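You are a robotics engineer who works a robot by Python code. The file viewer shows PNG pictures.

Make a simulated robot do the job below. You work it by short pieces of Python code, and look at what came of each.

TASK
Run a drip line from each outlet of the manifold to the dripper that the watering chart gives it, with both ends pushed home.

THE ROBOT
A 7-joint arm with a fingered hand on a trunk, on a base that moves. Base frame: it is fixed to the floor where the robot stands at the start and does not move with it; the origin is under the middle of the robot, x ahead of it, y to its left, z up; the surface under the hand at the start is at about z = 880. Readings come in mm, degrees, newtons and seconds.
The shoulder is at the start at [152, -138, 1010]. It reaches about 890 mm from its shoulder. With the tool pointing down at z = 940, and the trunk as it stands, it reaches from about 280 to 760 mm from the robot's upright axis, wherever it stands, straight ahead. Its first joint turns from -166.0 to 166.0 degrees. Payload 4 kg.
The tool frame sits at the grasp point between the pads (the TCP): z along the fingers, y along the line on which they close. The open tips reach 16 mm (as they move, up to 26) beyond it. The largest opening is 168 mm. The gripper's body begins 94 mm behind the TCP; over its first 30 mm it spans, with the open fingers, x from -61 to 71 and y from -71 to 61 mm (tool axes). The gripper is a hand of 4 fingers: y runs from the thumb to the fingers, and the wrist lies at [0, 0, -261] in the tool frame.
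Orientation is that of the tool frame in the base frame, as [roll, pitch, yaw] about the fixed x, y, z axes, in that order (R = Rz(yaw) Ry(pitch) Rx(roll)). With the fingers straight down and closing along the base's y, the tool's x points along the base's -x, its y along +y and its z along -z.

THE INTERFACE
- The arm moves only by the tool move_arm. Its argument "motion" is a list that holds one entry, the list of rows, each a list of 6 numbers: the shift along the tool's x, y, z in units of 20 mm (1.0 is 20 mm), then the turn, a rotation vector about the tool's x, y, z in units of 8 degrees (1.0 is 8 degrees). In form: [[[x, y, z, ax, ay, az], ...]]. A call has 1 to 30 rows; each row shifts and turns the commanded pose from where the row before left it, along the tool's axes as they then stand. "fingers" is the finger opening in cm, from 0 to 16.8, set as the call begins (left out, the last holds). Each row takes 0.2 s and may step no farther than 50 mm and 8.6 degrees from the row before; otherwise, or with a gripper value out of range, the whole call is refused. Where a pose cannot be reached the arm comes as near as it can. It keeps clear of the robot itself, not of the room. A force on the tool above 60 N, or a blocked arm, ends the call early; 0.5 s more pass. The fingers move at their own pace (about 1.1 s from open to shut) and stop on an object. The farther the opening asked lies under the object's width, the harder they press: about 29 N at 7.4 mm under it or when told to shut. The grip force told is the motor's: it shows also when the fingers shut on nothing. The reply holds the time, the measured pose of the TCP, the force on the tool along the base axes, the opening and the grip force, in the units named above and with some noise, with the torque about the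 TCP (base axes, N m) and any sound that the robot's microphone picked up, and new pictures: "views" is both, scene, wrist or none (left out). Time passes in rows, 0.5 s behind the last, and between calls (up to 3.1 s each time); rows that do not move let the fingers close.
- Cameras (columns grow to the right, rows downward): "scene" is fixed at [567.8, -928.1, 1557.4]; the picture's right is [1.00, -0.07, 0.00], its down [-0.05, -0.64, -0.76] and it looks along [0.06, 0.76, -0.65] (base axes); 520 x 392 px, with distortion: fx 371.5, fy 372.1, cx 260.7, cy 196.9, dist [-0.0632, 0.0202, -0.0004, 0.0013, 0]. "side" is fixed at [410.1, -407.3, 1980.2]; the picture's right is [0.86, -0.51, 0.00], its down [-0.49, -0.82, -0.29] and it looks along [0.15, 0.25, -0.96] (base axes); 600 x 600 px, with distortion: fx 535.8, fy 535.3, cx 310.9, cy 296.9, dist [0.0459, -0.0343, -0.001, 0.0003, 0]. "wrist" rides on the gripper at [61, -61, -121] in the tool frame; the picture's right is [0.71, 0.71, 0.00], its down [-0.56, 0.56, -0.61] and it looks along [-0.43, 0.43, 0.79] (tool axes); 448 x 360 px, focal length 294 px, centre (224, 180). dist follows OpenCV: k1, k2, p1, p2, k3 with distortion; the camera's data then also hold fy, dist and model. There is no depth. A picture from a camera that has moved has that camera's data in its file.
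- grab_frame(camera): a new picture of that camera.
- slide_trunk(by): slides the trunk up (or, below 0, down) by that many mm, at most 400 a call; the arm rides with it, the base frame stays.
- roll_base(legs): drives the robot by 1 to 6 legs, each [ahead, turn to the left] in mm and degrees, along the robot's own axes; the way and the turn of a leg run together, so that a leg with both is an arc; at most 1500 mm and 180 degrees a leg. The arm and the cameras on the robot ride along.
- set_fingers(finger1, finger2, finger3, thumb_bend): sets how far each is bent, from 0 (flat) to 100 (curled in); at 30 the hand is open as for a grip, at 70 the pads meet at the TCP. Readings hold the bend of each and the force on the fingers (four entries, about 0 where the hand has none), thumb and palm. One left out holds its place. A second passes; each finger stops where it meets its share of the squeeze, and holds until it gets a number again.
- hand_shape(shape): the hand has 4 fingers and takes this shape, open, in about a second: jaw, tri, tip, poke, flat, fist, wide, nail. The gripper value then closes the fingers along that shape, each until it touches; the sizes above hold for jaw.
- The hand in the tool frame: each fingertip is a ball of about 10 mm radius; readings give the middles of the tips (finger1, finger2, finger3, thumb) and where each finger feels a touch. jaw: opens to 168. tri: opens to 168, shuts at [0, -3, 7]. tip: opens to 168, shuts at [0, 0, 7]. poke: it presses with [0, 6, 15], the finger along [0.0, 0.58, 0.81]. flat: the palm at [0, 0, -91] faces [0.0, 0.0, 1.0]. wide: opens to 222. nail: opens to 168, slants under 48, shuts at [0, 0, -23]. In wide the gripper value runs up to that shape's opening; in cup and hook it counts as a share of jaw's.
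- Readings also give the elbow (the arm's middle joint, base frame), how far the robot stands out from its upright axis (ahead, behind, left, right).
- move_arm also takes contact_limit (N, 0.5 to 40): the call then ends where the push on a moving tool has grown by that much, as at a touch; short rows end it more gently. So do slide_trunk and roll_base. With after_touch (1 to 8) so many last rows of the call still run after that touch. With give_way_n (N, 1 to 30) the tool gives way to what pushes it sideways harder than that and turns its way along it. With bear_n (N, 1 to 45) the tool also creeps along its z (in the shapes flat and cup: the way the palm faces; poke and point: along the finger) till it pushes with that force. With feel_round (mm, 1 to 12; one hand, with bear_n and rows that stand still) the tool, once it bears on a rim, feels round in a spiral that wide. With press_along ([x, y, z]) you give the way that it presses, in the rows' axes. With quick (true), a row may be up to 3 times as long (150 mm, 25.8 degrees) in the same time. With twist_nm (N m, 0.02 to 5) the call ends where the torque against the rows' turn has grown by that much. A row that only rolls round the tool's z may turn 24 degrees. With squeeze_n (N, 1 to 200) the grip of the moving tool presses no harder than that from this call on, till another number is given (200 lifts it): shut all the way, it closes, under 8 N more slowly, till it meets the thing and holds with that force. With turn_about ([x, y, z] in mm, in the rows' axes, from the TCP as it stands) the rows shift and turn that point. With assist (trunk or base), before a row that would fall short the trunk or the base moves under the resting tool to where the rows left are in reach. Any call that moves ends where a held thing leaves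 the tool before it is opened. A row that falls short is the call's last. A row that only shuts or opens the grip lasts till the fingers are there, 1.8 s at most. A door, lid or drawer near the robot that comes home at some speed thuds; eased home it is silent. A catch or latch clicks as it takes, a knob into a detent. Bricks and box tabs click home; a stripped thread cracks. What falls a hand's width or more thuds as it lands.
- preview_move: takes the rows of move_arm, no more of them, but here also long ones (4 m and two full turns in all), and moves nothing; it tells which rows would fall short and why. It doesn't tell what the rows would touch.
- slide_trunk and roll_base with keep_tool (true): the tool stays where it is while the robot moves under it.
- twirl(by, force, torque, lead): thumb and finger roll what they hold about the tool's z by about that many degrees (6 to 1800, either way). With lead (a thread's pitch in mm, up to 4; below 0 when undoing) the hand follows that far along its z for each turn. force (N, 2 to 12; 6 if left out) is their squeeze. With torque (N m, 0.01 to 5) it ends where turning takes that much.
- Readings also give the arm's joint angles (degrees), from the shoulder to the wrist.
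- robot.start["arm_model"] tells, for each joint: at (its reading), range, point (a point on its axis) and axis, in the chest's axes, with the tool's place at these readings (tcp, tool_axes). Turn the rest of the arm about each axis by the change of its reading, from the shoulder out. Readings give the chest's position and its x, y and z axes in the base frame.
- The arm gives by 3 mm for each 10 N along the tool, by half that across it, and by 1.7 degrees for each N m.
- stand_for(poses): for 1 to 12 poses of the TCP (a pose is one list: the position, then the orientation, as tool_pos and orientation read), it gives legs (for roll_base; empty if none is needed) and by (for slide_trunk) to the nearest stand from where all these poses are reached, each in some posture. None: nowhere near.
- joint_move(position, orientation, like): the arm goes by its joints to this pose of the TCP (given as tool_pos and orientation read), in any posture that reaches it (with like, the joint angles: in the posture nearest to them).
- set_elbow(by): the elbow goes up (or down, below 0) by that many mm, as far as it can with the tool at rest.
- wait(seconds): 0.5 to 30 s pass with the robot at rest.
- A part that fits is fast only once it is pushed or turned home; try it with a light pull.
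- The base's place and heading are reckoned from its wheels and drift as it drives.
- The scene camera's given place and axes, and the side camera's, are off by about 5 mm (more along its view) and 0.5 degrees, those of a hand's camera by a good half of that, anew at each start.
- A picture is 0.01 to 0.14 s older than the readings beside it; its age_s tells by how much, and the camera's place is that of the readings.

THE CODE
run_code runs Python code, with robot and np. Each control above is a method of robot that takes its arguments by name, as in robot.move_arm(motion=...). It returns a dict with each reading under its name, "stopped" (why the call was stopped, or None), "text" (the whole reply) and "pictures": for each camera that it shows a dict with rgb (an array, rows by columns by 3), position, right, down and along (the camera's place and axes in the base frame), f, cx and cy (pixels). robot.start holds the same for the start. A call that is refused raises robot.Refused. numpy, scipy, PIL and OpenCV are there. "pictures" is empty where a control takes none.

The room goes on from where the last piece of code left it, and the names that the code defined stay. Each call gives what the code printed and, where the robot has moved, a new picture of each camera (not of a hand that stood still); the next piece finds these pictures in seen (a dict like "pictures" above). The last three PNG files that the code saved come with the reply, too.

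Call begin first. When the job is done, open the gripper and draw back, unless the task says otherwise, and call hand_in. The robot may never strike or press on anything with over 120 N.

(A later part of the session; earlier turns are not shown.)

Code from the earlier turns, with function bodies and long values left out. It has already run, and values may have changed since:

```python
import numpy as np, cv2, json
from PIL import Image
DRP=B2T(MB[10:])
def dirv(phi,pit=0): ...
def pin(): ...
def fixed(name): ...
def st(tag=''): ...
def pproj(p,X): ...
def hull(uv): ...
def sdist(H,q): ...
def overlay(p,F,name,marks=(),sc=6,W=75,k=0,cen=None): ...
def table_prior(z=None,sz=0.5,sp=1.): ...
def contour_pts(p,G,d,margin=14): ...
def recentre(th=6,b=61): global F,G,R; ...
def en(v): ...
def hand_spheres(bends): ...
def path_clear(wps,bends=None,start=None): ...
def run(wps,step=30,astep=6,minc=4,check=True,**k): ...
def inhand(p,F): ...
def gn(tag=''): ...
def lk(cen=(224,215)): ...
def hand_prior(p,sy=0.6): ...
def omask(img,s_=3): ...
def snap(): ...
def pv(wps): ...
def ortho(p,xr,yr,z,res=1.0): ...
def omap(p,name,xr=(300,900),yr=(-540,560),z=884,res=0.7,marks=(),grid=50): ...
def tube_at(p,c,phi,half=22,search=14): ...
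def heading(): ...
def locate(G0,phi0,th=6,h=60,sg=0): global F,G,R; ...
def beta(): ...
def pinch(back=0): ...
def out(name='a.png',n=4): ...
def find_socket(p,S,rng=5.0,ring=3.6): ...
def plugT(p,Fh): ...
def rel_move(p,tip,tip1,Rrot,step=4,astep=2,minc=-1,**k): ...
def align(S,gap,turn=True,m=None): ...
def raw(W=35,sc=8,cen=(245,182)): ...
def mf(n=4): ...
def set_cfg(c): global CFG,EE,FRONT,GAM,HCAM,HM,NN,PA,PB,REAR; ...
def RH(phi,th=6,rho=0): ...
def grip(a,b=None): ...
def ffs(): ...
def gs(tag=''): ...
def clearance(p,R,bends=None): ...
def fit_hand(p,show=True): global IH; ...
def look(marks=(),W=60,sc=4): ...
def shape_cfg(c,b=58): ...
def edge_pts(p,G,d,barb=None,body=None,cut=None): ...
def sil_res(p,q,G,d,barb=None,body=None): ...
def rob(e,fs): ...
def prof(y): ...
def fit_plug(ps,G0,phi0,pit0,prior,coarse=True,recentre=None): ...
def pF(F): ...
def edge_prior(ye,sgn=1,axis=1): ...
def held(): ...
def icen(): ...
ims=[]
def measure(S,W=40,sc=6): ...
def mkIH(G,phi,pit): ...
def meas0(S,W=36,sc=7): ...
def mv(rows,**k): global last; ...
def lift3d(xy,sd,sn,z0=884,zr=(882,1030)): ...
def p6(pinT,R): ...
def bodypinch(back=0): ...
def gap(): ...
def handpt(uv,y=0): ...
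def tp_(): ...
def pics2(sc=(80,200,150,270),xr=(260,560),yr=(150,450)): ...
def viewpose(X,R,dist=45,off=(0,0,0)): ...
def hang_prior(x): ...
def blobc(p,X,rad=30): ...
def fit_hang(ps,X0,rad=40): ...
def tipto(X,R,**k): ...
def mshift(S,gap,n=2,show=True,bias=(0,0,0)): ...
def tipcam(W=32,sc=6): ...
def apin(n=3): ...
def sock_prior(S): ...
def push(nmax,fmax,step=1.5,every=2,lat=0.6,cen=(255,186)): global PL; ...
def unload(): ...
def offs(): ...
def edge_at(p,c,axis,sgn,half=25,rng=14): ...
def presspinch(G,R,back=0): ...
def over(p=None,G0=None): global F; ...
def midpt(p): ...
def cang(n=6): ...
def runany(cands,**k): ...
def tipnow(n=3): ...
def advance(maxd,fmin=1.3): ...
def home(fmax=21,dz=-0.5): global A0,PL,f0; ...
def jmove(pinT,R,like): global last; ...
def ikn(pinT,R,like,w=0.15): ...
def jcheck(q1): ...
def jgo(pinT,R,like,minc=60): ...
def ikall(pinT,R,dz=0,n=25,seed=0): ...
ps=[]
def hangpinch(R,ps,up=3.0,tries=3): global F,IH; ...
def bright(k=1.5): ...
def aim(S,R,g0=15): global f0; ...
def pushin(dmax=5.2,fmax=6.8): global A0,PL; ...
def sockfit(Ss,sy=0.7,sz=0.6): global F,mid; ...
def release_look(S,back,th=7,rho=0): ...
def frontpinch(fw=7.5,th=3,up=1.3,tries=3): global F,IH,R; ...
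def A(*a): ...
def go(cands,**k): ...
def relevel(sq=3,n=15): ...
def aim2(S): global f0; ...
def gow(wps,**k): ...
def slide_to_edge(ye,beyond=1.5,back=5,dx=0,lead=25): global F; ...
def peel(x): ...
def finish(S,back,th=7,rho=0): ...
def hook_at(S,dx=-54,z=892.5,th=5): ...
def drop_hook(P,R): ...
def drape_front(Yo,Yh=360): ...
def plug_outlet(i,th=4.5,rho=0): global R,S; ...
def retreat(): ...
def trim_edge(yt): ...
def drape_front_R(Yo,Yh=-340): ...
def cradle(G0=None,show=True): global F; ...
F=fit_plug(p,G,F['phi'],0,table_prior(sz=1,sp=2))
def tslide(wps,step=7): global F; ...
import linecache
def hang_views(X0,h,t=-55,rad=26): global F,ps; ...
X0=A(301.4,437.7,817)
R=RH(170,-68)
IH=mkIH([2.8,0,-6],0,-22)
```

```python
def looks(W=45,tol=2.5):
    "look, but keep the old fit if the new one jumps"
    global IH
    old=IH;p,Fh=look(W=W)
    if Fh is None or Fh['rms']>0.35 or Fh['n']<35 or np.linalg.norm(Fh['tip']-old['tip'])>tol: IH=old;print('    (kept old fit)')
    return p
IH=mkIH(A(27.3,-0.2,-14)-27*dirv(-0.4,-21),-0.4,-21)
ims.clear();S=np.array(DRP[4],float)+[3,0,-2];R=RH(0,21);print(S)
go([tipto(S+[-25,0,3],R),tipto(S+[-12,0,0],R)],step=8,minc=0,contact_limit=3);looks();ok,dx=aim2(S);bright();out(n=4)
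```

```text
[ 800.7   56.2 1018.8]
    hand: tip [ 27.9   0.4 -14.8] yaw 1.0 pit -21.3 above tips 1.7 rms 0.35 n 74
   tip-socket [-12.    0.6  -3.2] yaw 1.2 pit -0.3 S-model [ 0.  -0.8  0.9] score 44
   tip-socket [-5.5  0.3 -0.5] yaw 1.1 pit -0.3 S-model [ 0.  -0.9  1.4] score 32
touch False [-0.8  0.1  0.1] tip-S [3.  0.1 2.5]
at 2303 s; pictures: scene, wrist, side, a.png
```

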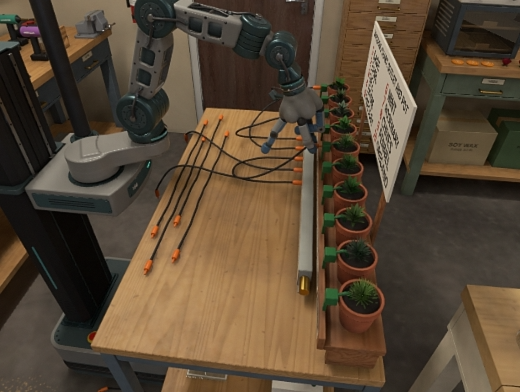

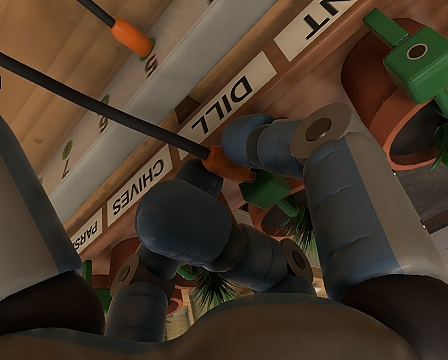

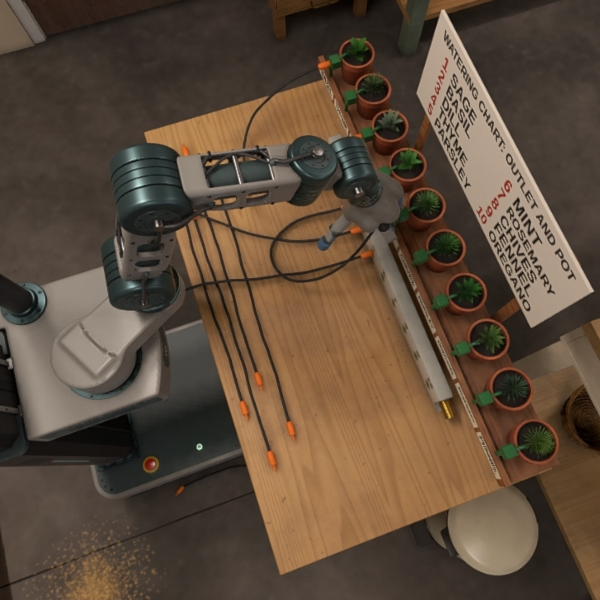

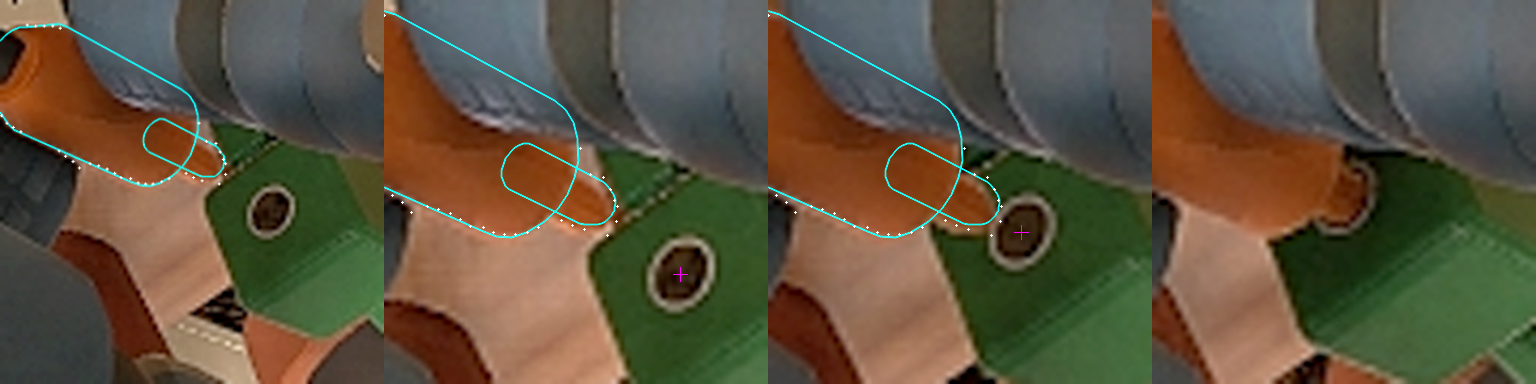

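```python
ims.clear();pushin();release_look(S,12,th=14);print(F['G']-S);raw(100,3,(224,160));bright();out(n=3)
```

```text
in [-1.1 -0.1 -2.1] F [-2.2  0.1 -0.1] 26.6
  in [1.6 0.3 0.5] F [-3.6  0.5 -0.1] 26.6
  in [ 4.3 -0.2  0.5] F [-3.7  0.4 -0.5] 25.7
  in [ 4.7 -0.2  0.4] F [-5.   0.1 -0.1] 25.7
  in [ 3.4 -0.2 -1.4] F [-7.4  0.2 -0.2] 26.4
G [ 782.6   53.9 1018.3] phi 1.6 pit -0.7 rms 0.27 n 97
G-mid [16.8 -1.7 -0.3]
[-18.1  -2.3  -0.5]
at 2318 s; pictures: scene, wrist, side, a.png
```

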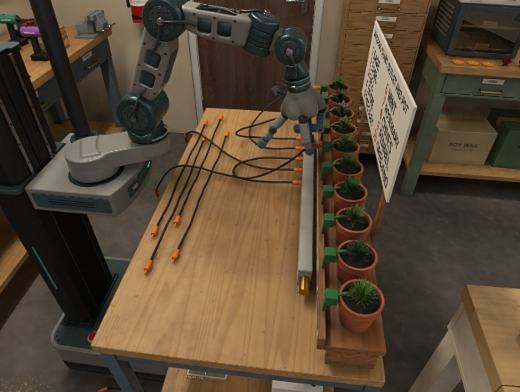

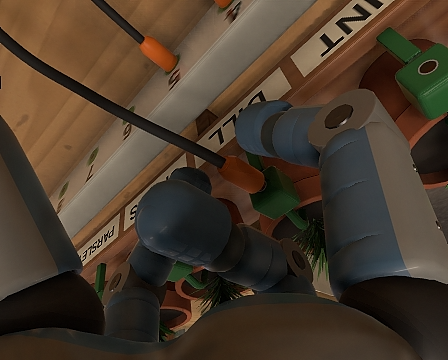

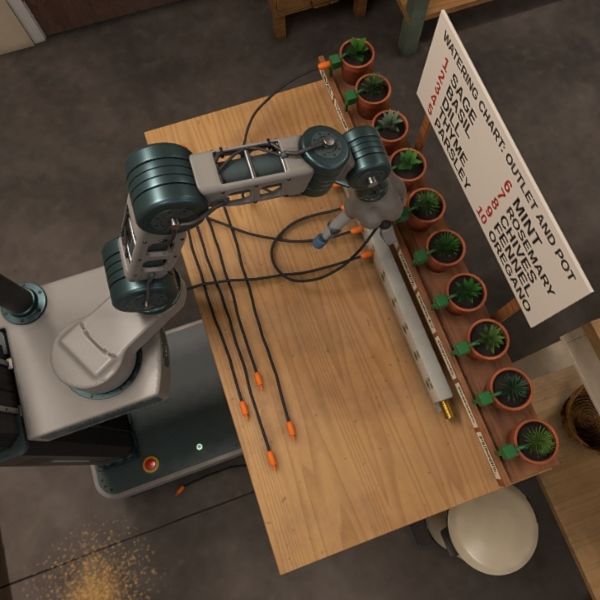

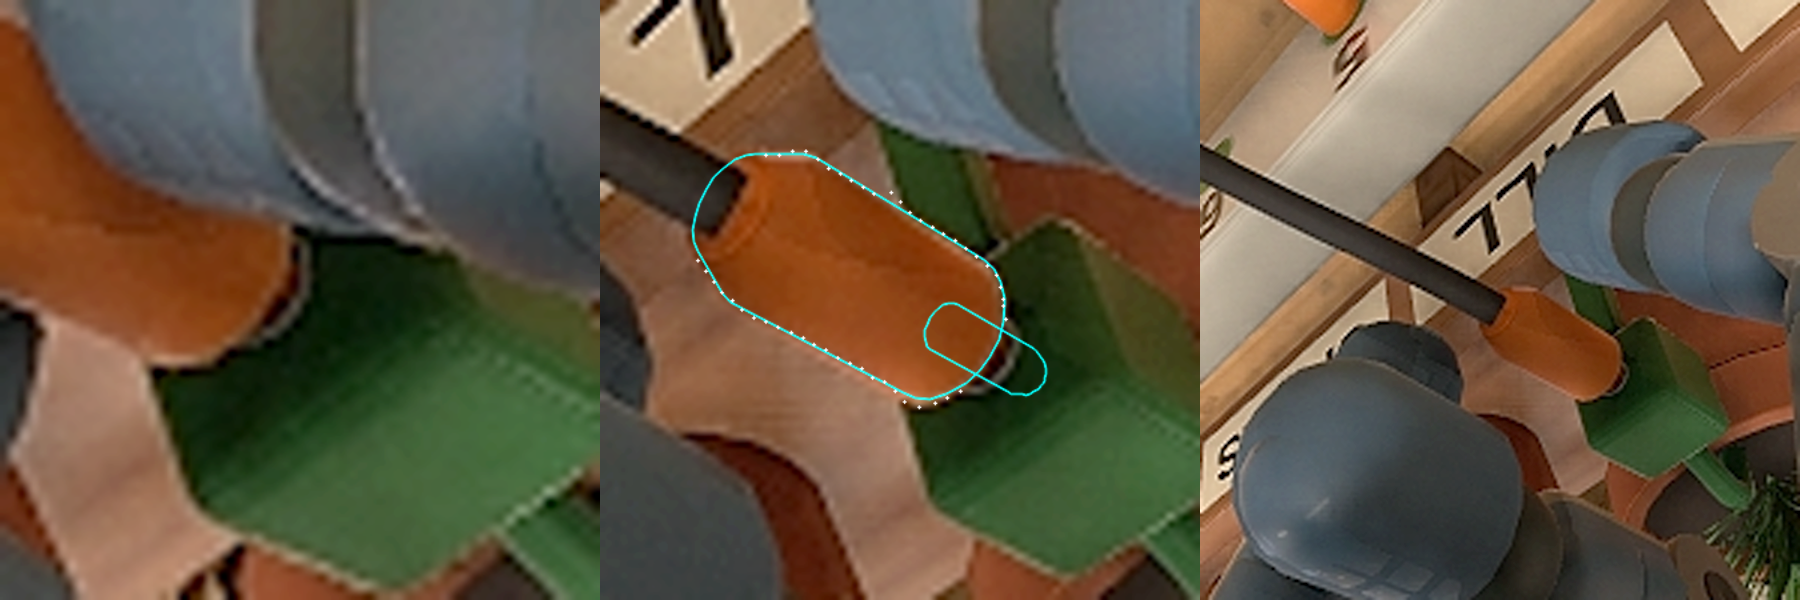

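```python
ims.clear();ok=home()
if ok: retreat();raw(45,5,(250,160))
bright();out(n=3)
```

```text
T pin [ 765.6   53.6 1017.4] F [-1.1 -0.   0. ] b [68.0, 70.0] ff [5.9, 5.3] tips [13.5 -6.7] [-9.9 -5.6] gap 23.4 touch [[3.7, 6.6, -5.7], [2.8, -3.8, -5.5]] 
   0 [ 0.4 -0.1 -0.1] F [-3.7  0.2 -0.1] 23.4
   1 [1.  0.1 0.1] F [-6.9 -0.4 -0.2] 23.4
   2 [ 1.9 -0.4 -0.8] F [-9.4 -0.1 -0.2] 23.4
   3 [ 2.9 -0.6 -0. ] F [-8.5  0.1 -0.4] 23.4
   >> heard: snap
   4 [ 4.9  1.8 -0.4] F [-8.7 -0.3 -0.1] 23.4
   5 [5.3 0.8 1. ] F [-13.2   0.8  -1.2] 23.4
unloaded [-0.1  0.2 -1.7]
SNAPPED
at 2342 s; pictures: scene, wrist, side, a.png
```

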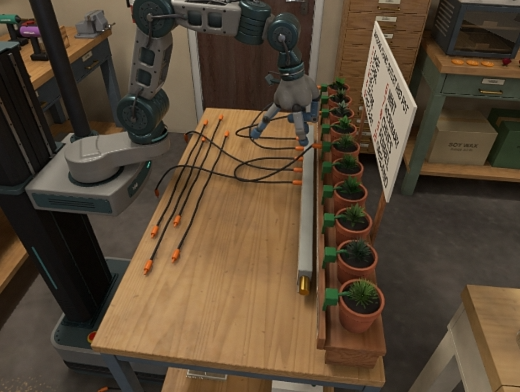

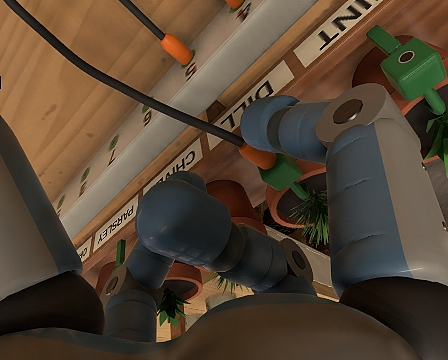

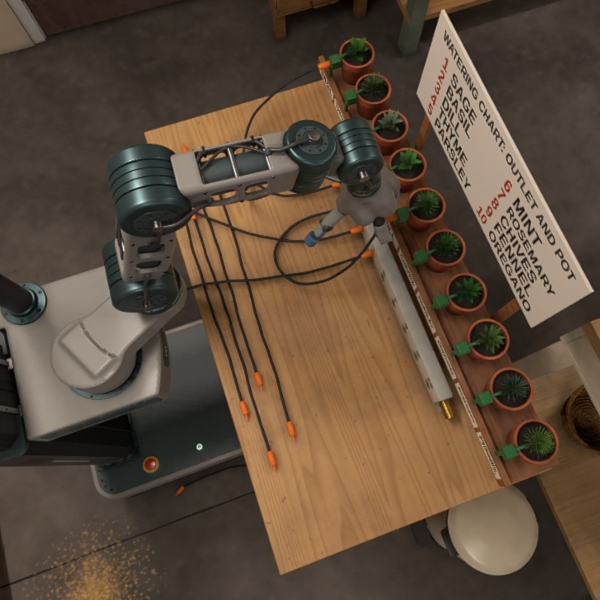

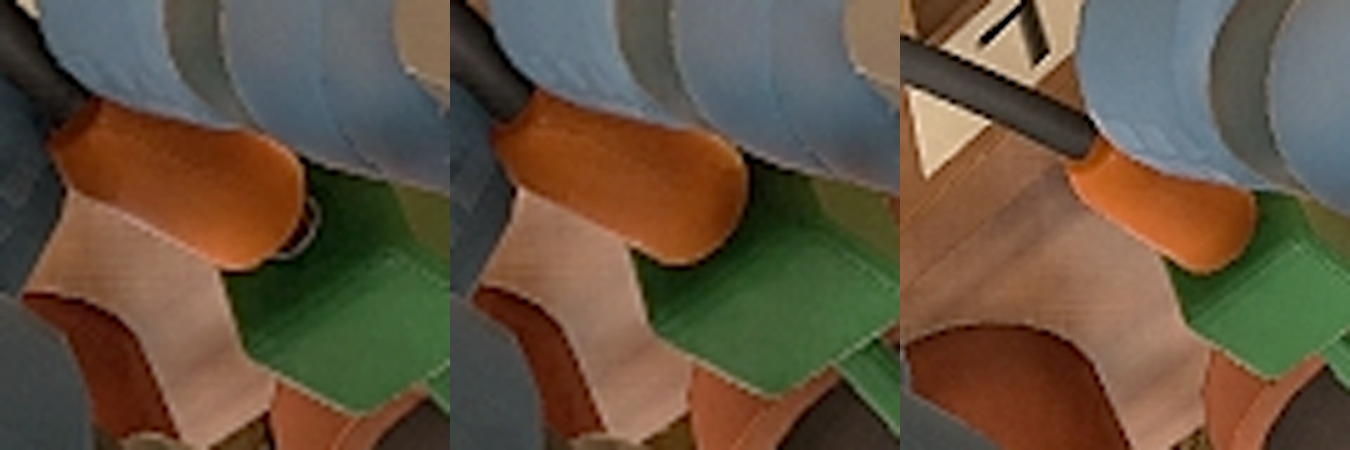

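```python
go([(pin()+[-25,0,50],RH(0,16)),(A(600,150,1130),RH(10,12)),(A(520,250,1130),RH(30,10))],step=30)
sd=fixed('side');sn=fixed('scene');omap(sd,'c.png')
X0=A(306,385,828)
jgo([470,330,1090],RH(100,0),[-35,-15,5,90,5,80,-50]);st()
jgo(X0+[20,0,240],RH(165,-35),[-65,-55,35,105,45,65,-70],minc=50);st()
hang_views(X0,168,rad=36)
```

```text
pin [ 469.8  329.  1090.1] F [ 0.2  0.5 -0.5] bend [62.0, 100.0, 62.0, 0.0] ff [0.1, 0.0, 0.0, 0.1, 0.0, 0.1] j [-36, -17, -7, 104, 2, 84, -48] chest 1091.0  
 pin [ 325.9  385.3 1069.2] F [-0.4 -1.  -0.4] bend [62.0, 100.0, 62.0, 0.0] ff [0.1, 0.0, 0.0, 0.0, 0.1, 0.0] j [-76, -36, 1, 115, 84, 62, -130] chest 1091.0  
 pin [308.4 377.9 863.4] F [ 0.6 -0.2  0.1] bend [56.0, 100.0, 56.0, 0.0] ff [0.0, 0.0, 0.0, 0.0, 0.0, 0.1] j [-82, -39, 40, 132, 51, 40, -69] chest 1090.5  
G [313.8 370.9 820.2] phi 180.0 pit -89.0 rms 0.34 n 128
Traceback (most recent call last):
  File "code245", line 6, in <module>
    hang_views(X0,168,rad=36)
    ~~~~~~~~~~^^^^^^^^^^^^^^^
  File "code239", line 8, in hang_views
    for k,p in enumerate(ps): ims.append(overlay(p,F,None,sc=6,W=40,k=k))
                                         ~~~~~~~^^^^^^^^^^^^^^^^^^^^^^^^
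  File "code24", line 68, in overlay
    for q in F['Q'][k][::2]: cv2.circle(im,tuple(int(v) for v in tr(q)),1,(255,255,255),-1)
             ~~~~~~^^^
IndexError: list index out of range
at 2370 s; pictures: scene, wrist, side, c.png, b.png
```

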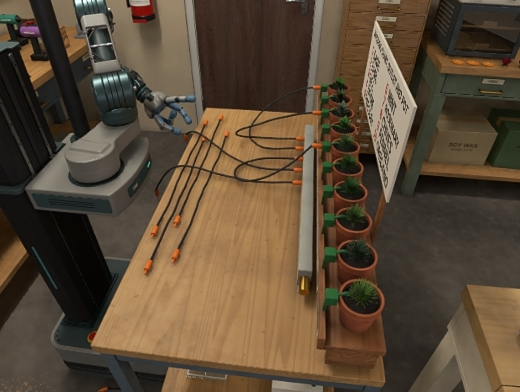

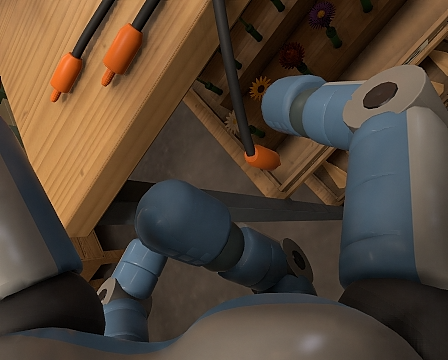

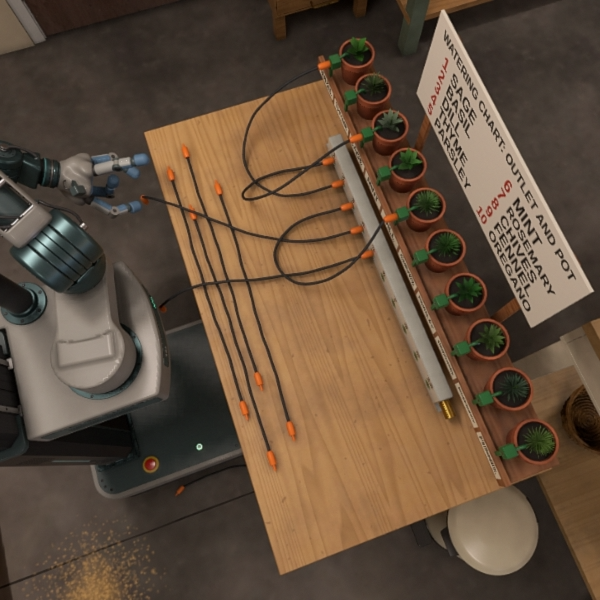

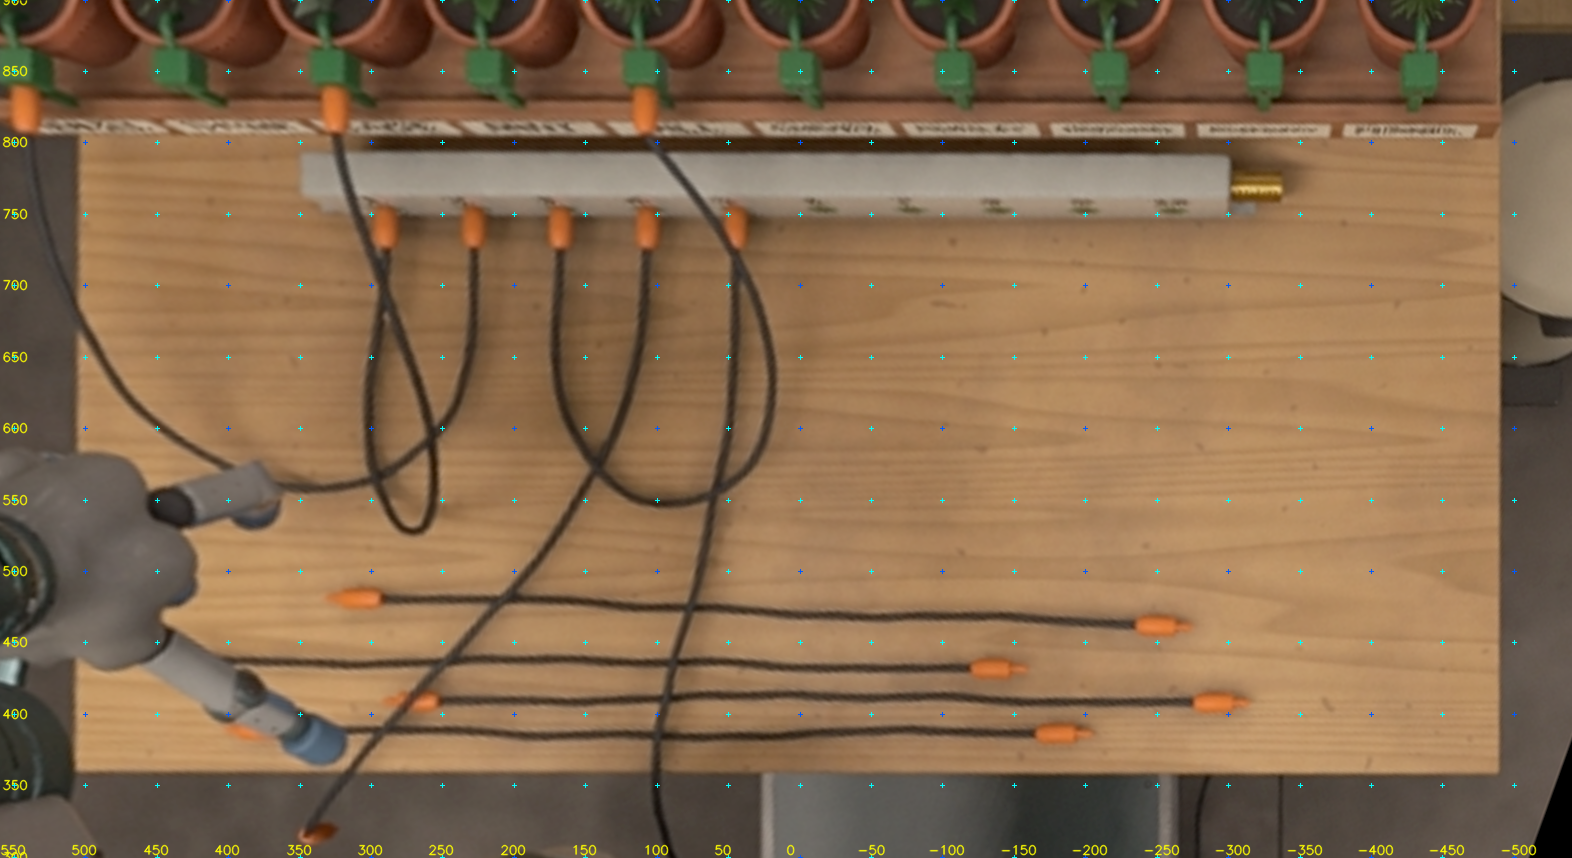

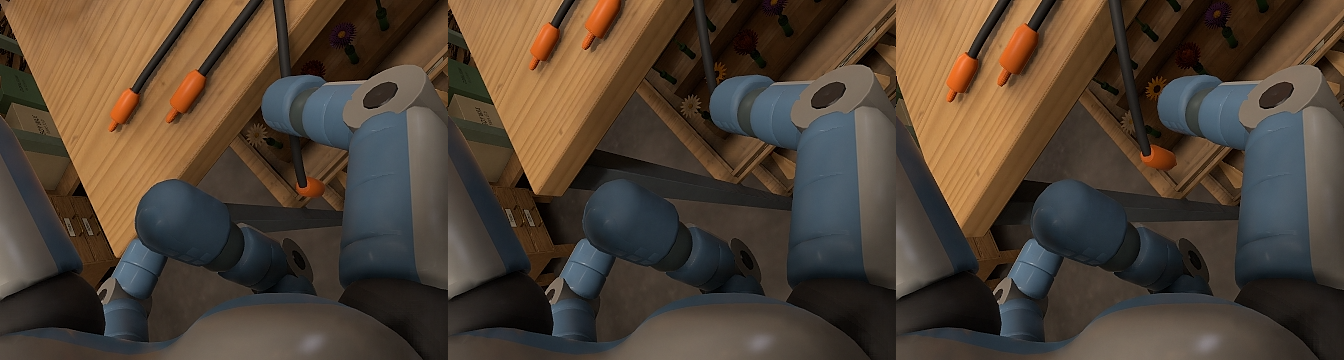

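```python
S=np.array(DRP[1],float)+[3,0,-2]
for t in (14,22,30):
    for rho in (0,15,30): print(t,rho,ikall(S+[-22,0,0],RH(0,t,rho),n=8)[:1],ikall(S+[-50,0,30],RH(0,t,rho),n=8)[:1])
ps=[ps[0],ps[2]];ims.clear();R=RH(165,-66);print(pv([(F['G']+[0,0,15],R),(F['G'],R)]))
ok=hangpinch(R,ps);IH=mkIH([2.8,0,-6],0,-24);p,Fh=look(W=45);out(n=3);st()
```

```text
14 0 [(42, [-35, 0, 42, 51, 28, 73, 7])] [(41, [-38, 2, 36, 56, 32, 74, 4])]
14 15 [(58, [-24, -1, 31, 72, -13, 57, 40])] [(55, [-25, -2, 24, 76, -13, 60, 41])]
14 30 [(56, [-3, -20, 30, 79, -28, 41, 51])] [(56, [-3, -22, 23, 84, -28, 43, 53])]
22 0 [(58, [-38, 3, 33, 70, 24, 57, 13])] [(55, [-41, 5, 27, 73, 26, 60, 12])]
22 15 [(66, [-10, -25, 26, 81, 2, 46, 37])] [(60, [-15, -21, 18, 87, 2, 49, 37])]
22 30 [(55, [-3, -25, 23, 92, -16, 30, 46])] [(53, [-1, -31, 17, 94, -14, 33, 49])]
30 0 [(60, [-42, 5, 27, 82, 24, 43, 16])] [(58, [-46, 8, 21, 85, 26, 46, 14])]
30 15 [(54, [-14, -25, 21, 93, 10, 34, 35])] [(58, [-1, -46, 19, 89, 16, 40, 37])]
30 30 [(50, [4, -40, 21, 97, -3, 21, 47])] [(47, [5, -45, 14, 100, -1, 24, 49])]
('every row is in reach', (52.8, 'f3', 'table'))
G [314.6 372.2 820.3] phi 180.0 pit -89.0 rms 0.47 n 298
G [315.  373.6 820.3] phi 180.0 pit -89.0 rms 0.24 n 108
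shut pin [315.3 372.8 823.6] F [ 0.1 -0.2 -0.2] b [69.0, 68.0] ff [10.0, 10.1] tips [13.  -3.5] [-13.9  -6.4] gap 27.1 touch [[-0.1, 6.2, -3.8], [0.1, -7.3, -5.4]] 
   contact offset fwd -0.1 up 0.0
    hand: tip [ 27.   -0.5 -13.9] yaw 0.0 pit -21.5 above tips 1.7 rms 0.23 n 54
 pin [315.2 372.7 823.6] F [ 0.2  0.5 -0.1] bend [69.0, 100.0, 68.0, 0.0] ff [9.7, 0.0, 9.7, 0.0, 0.0, 0.0] j [-86, -37, 61, 119, 57, 42, -66] chest 1090.5
at 2384 s; pictures: scene, wrist, side, a.png
```

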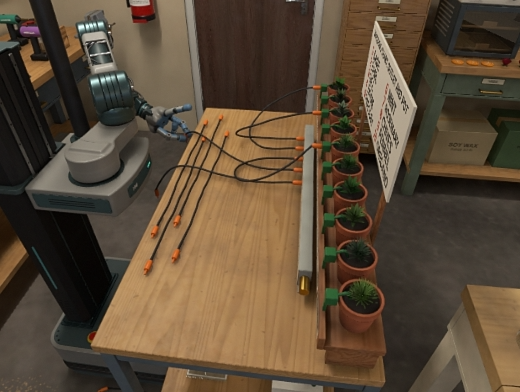

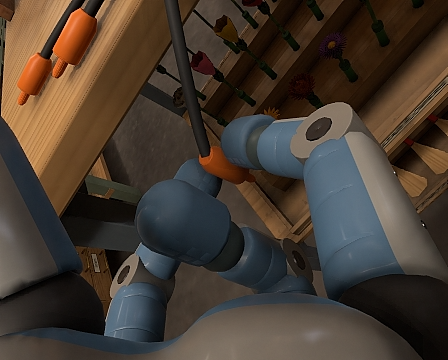

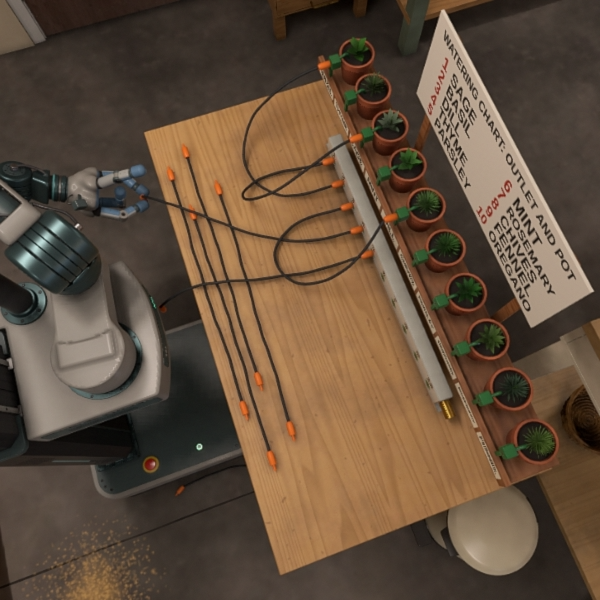

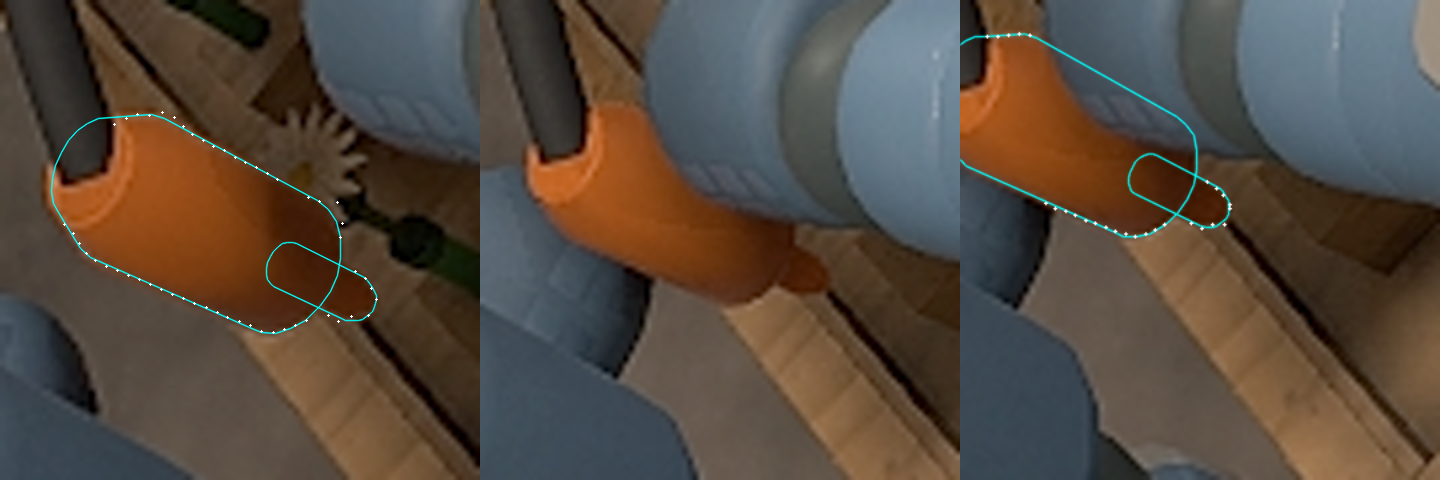

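```python
ims.clear()
go([[(A(310,366,865),RH(165,-56)),(A(325,355,965),RH(163,t1)),(A(410,340,1060),RH(140,t2))] for t1,t2 in ((-40,-10),(-30,0))],step=15,astep=5);gs('a');st();looks()
go([[(A(490,350,z),RH(80,t)),(A(590,355,z-10),RH(25,16,4)),(A(715,341,1050),RH(0,22,8))] for z,t in ((1105,8),(1085,8),(1085,20))],step=15,astep=5);gs('b');st()
S=np.array(DRP[1],float)+[3,0,-1.5];R=RH(0,22,8)
go([tipto(S+[-25,0,3],R),tipto(S+[-12,0,0],R)],step=8,minc=0,contact_limit=3);looks();raw(150,2,(224,180));out(n=3)
```

```text
a pin [ 410.1  339.3 1058.9] F [-0.2 -0.5  0. ] b [69.0, 68.0] ff [9.6, 9.5] tips [13.  -3.5] [-13.9  -6.4] gap 27.1 touch [[-0.5, 6.5, -5.1], [0.0, -7.6, -5.7]] 
 pin [ 410.1  339.3 1058.9] F [-0.2 -0.5  0. ] bend [69.0, 100.0, 68.0, 0.0] ff [9.6, 0.0, 9.5, 0.1, 0.0, 0.1] j [-53, -23, -9, 114, 42, 77, -105] chest 1090.6  
    hand: tip [ 26.8  -0.5 -14. ] yaw 0.3 pit -22.9 above tips 2.3 rms 0.25 n 57
b pin [ 715.8  342.4 1047.8] F [-0.8 -0.2 -0.4] b [69.0, 68.0] ff [9.4, 9.6] tips [13.  -3.5] [-13.9  -6.4] gap 27.1 touch [[-0.3, 5.7, -4.6], [-0.1, -7.5, -5.9]] 
 pin [ 715.8  342.4 1047.8] F [-0.8 -0.2 -0.4] bend [69.0, 100.0, 68.0, 0.0] ff [9.4, 0.0, 9.6, 0.1, 0.0, 0.1] j [-44, 12, 15, 90, 9, 52, 26] chest 1090.7  
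    hand: tip [ 27.   -0.4 -13.6] yaw 0.3 pit -22.3 above tips 2.5 rms 0.26 n 67
at 2400 s; pictures: scene, wrist, side, a.png
```

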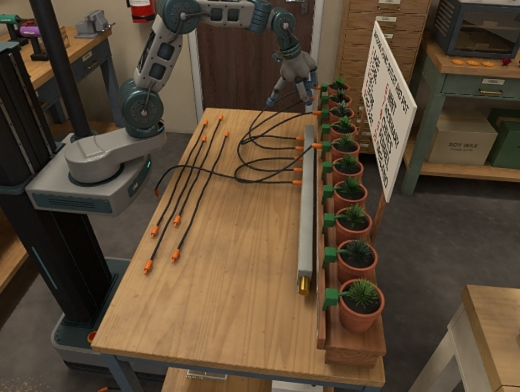

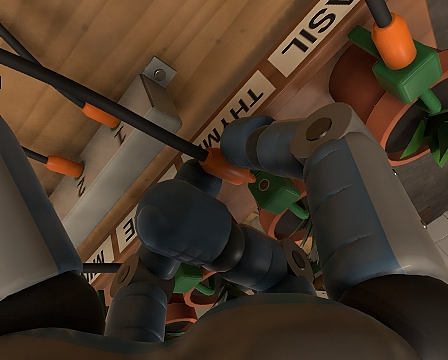

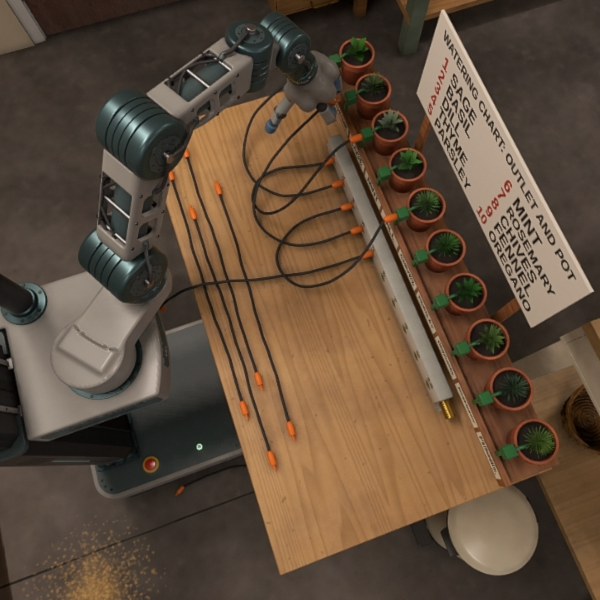

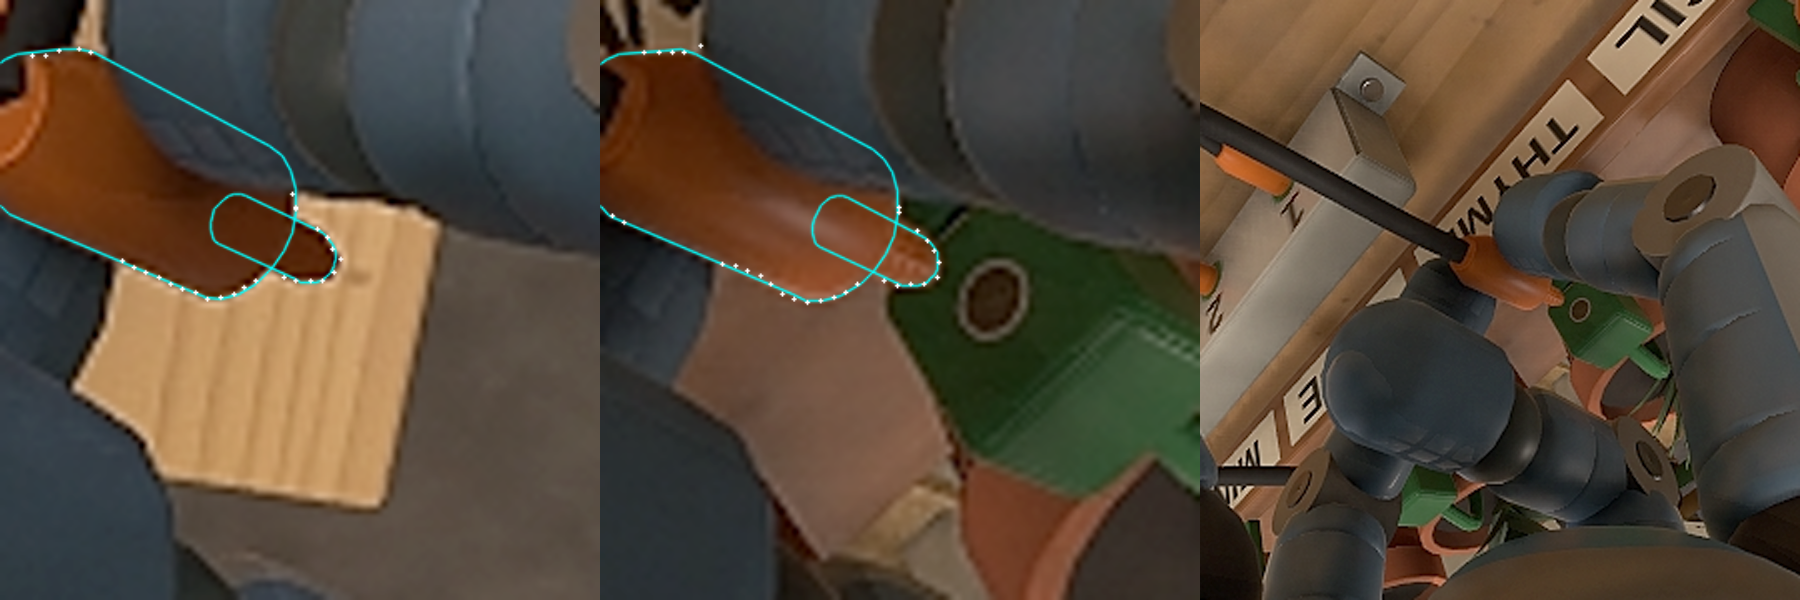

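```python
ims.clear()
try:
    ok,dx=aim2(S)
    if not 2<dx<7: raise RuntimeError('not in the hole? %.1f'%dx)
    ok=finish(S,12,th=15,rho=8)
    if ok: retreat()
finally: bright();ims[:]=[ims[i] for i in (2,4,-2,-1) if i<len(ims)];out(n=4)
```

```text
tip-socket [-12.6   0.6   1.8] yaw 0.7 pit 0.1 S-model [ 0.   0.3 -0.1] score 32
   tip-socket [-5.3  0.9  0.1] yaw 0.7 pit -0.0 S-model [ 0.  -0.3  0.1] score 26
touch False [-0.8 -0.2  0.1] tip-S [ 2.6  0.2 -0.4]
  in [-0.3 -0.5  1. ] F [-3.3  0.   0. ] 26.5
  in [ 2.9 -1.9  0.1] F [-3.5 -0.3  0.2] 26.5
  in [ 3.8 -0.6  1.8] F [-4.6 -1.  -0.2] 26.5
  in [3.6 0.5 0.5] F [-6.  -1.2  0.3] 26.5
  in [ 4.9  0.8 -1. ] F [-7.5 -1.9  0.4] 26.0
G [ 782.6  339.9 1015.4] phi -1.0 pit 0.6 rms 0.31 n 99
G-mid [15.  -1.2  1.5]
T pin [ 765.7  341.9 1014.1] F [-0.9  0.3  0. ] b [69.0, 69.0] ff [5.9, 5.6] tips [10.1 -7.1] [-10.7  -6.9] gap 20.8 touch [[3.1, 5.2, -6.8], [2.3, -5.0, -5.9]] 
   0 [ 0.2 -0.2 -0.1] F [-3.   0.2  0. ] 20.8
   1 [-0.7 -0.3  1.8] F [-5.4  0.2  0. ] 22.8
   2 [1.2 0.2 0.6] F [-8.5 -0.1  0.2] 22.8
   3 [ 1.2 -0.9 -1.1] F [-11.1  -0.2   0. ] 22.8
   >> heard: snap
   4 [ 4.4 -1.3  0.1] F [-14.8  -0.8   0.1] 23.1
unloaded [-1.1  0.2  0.1]
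SNAPPED
at 2458 s; pictures: scene, wrist, side, a.png
```

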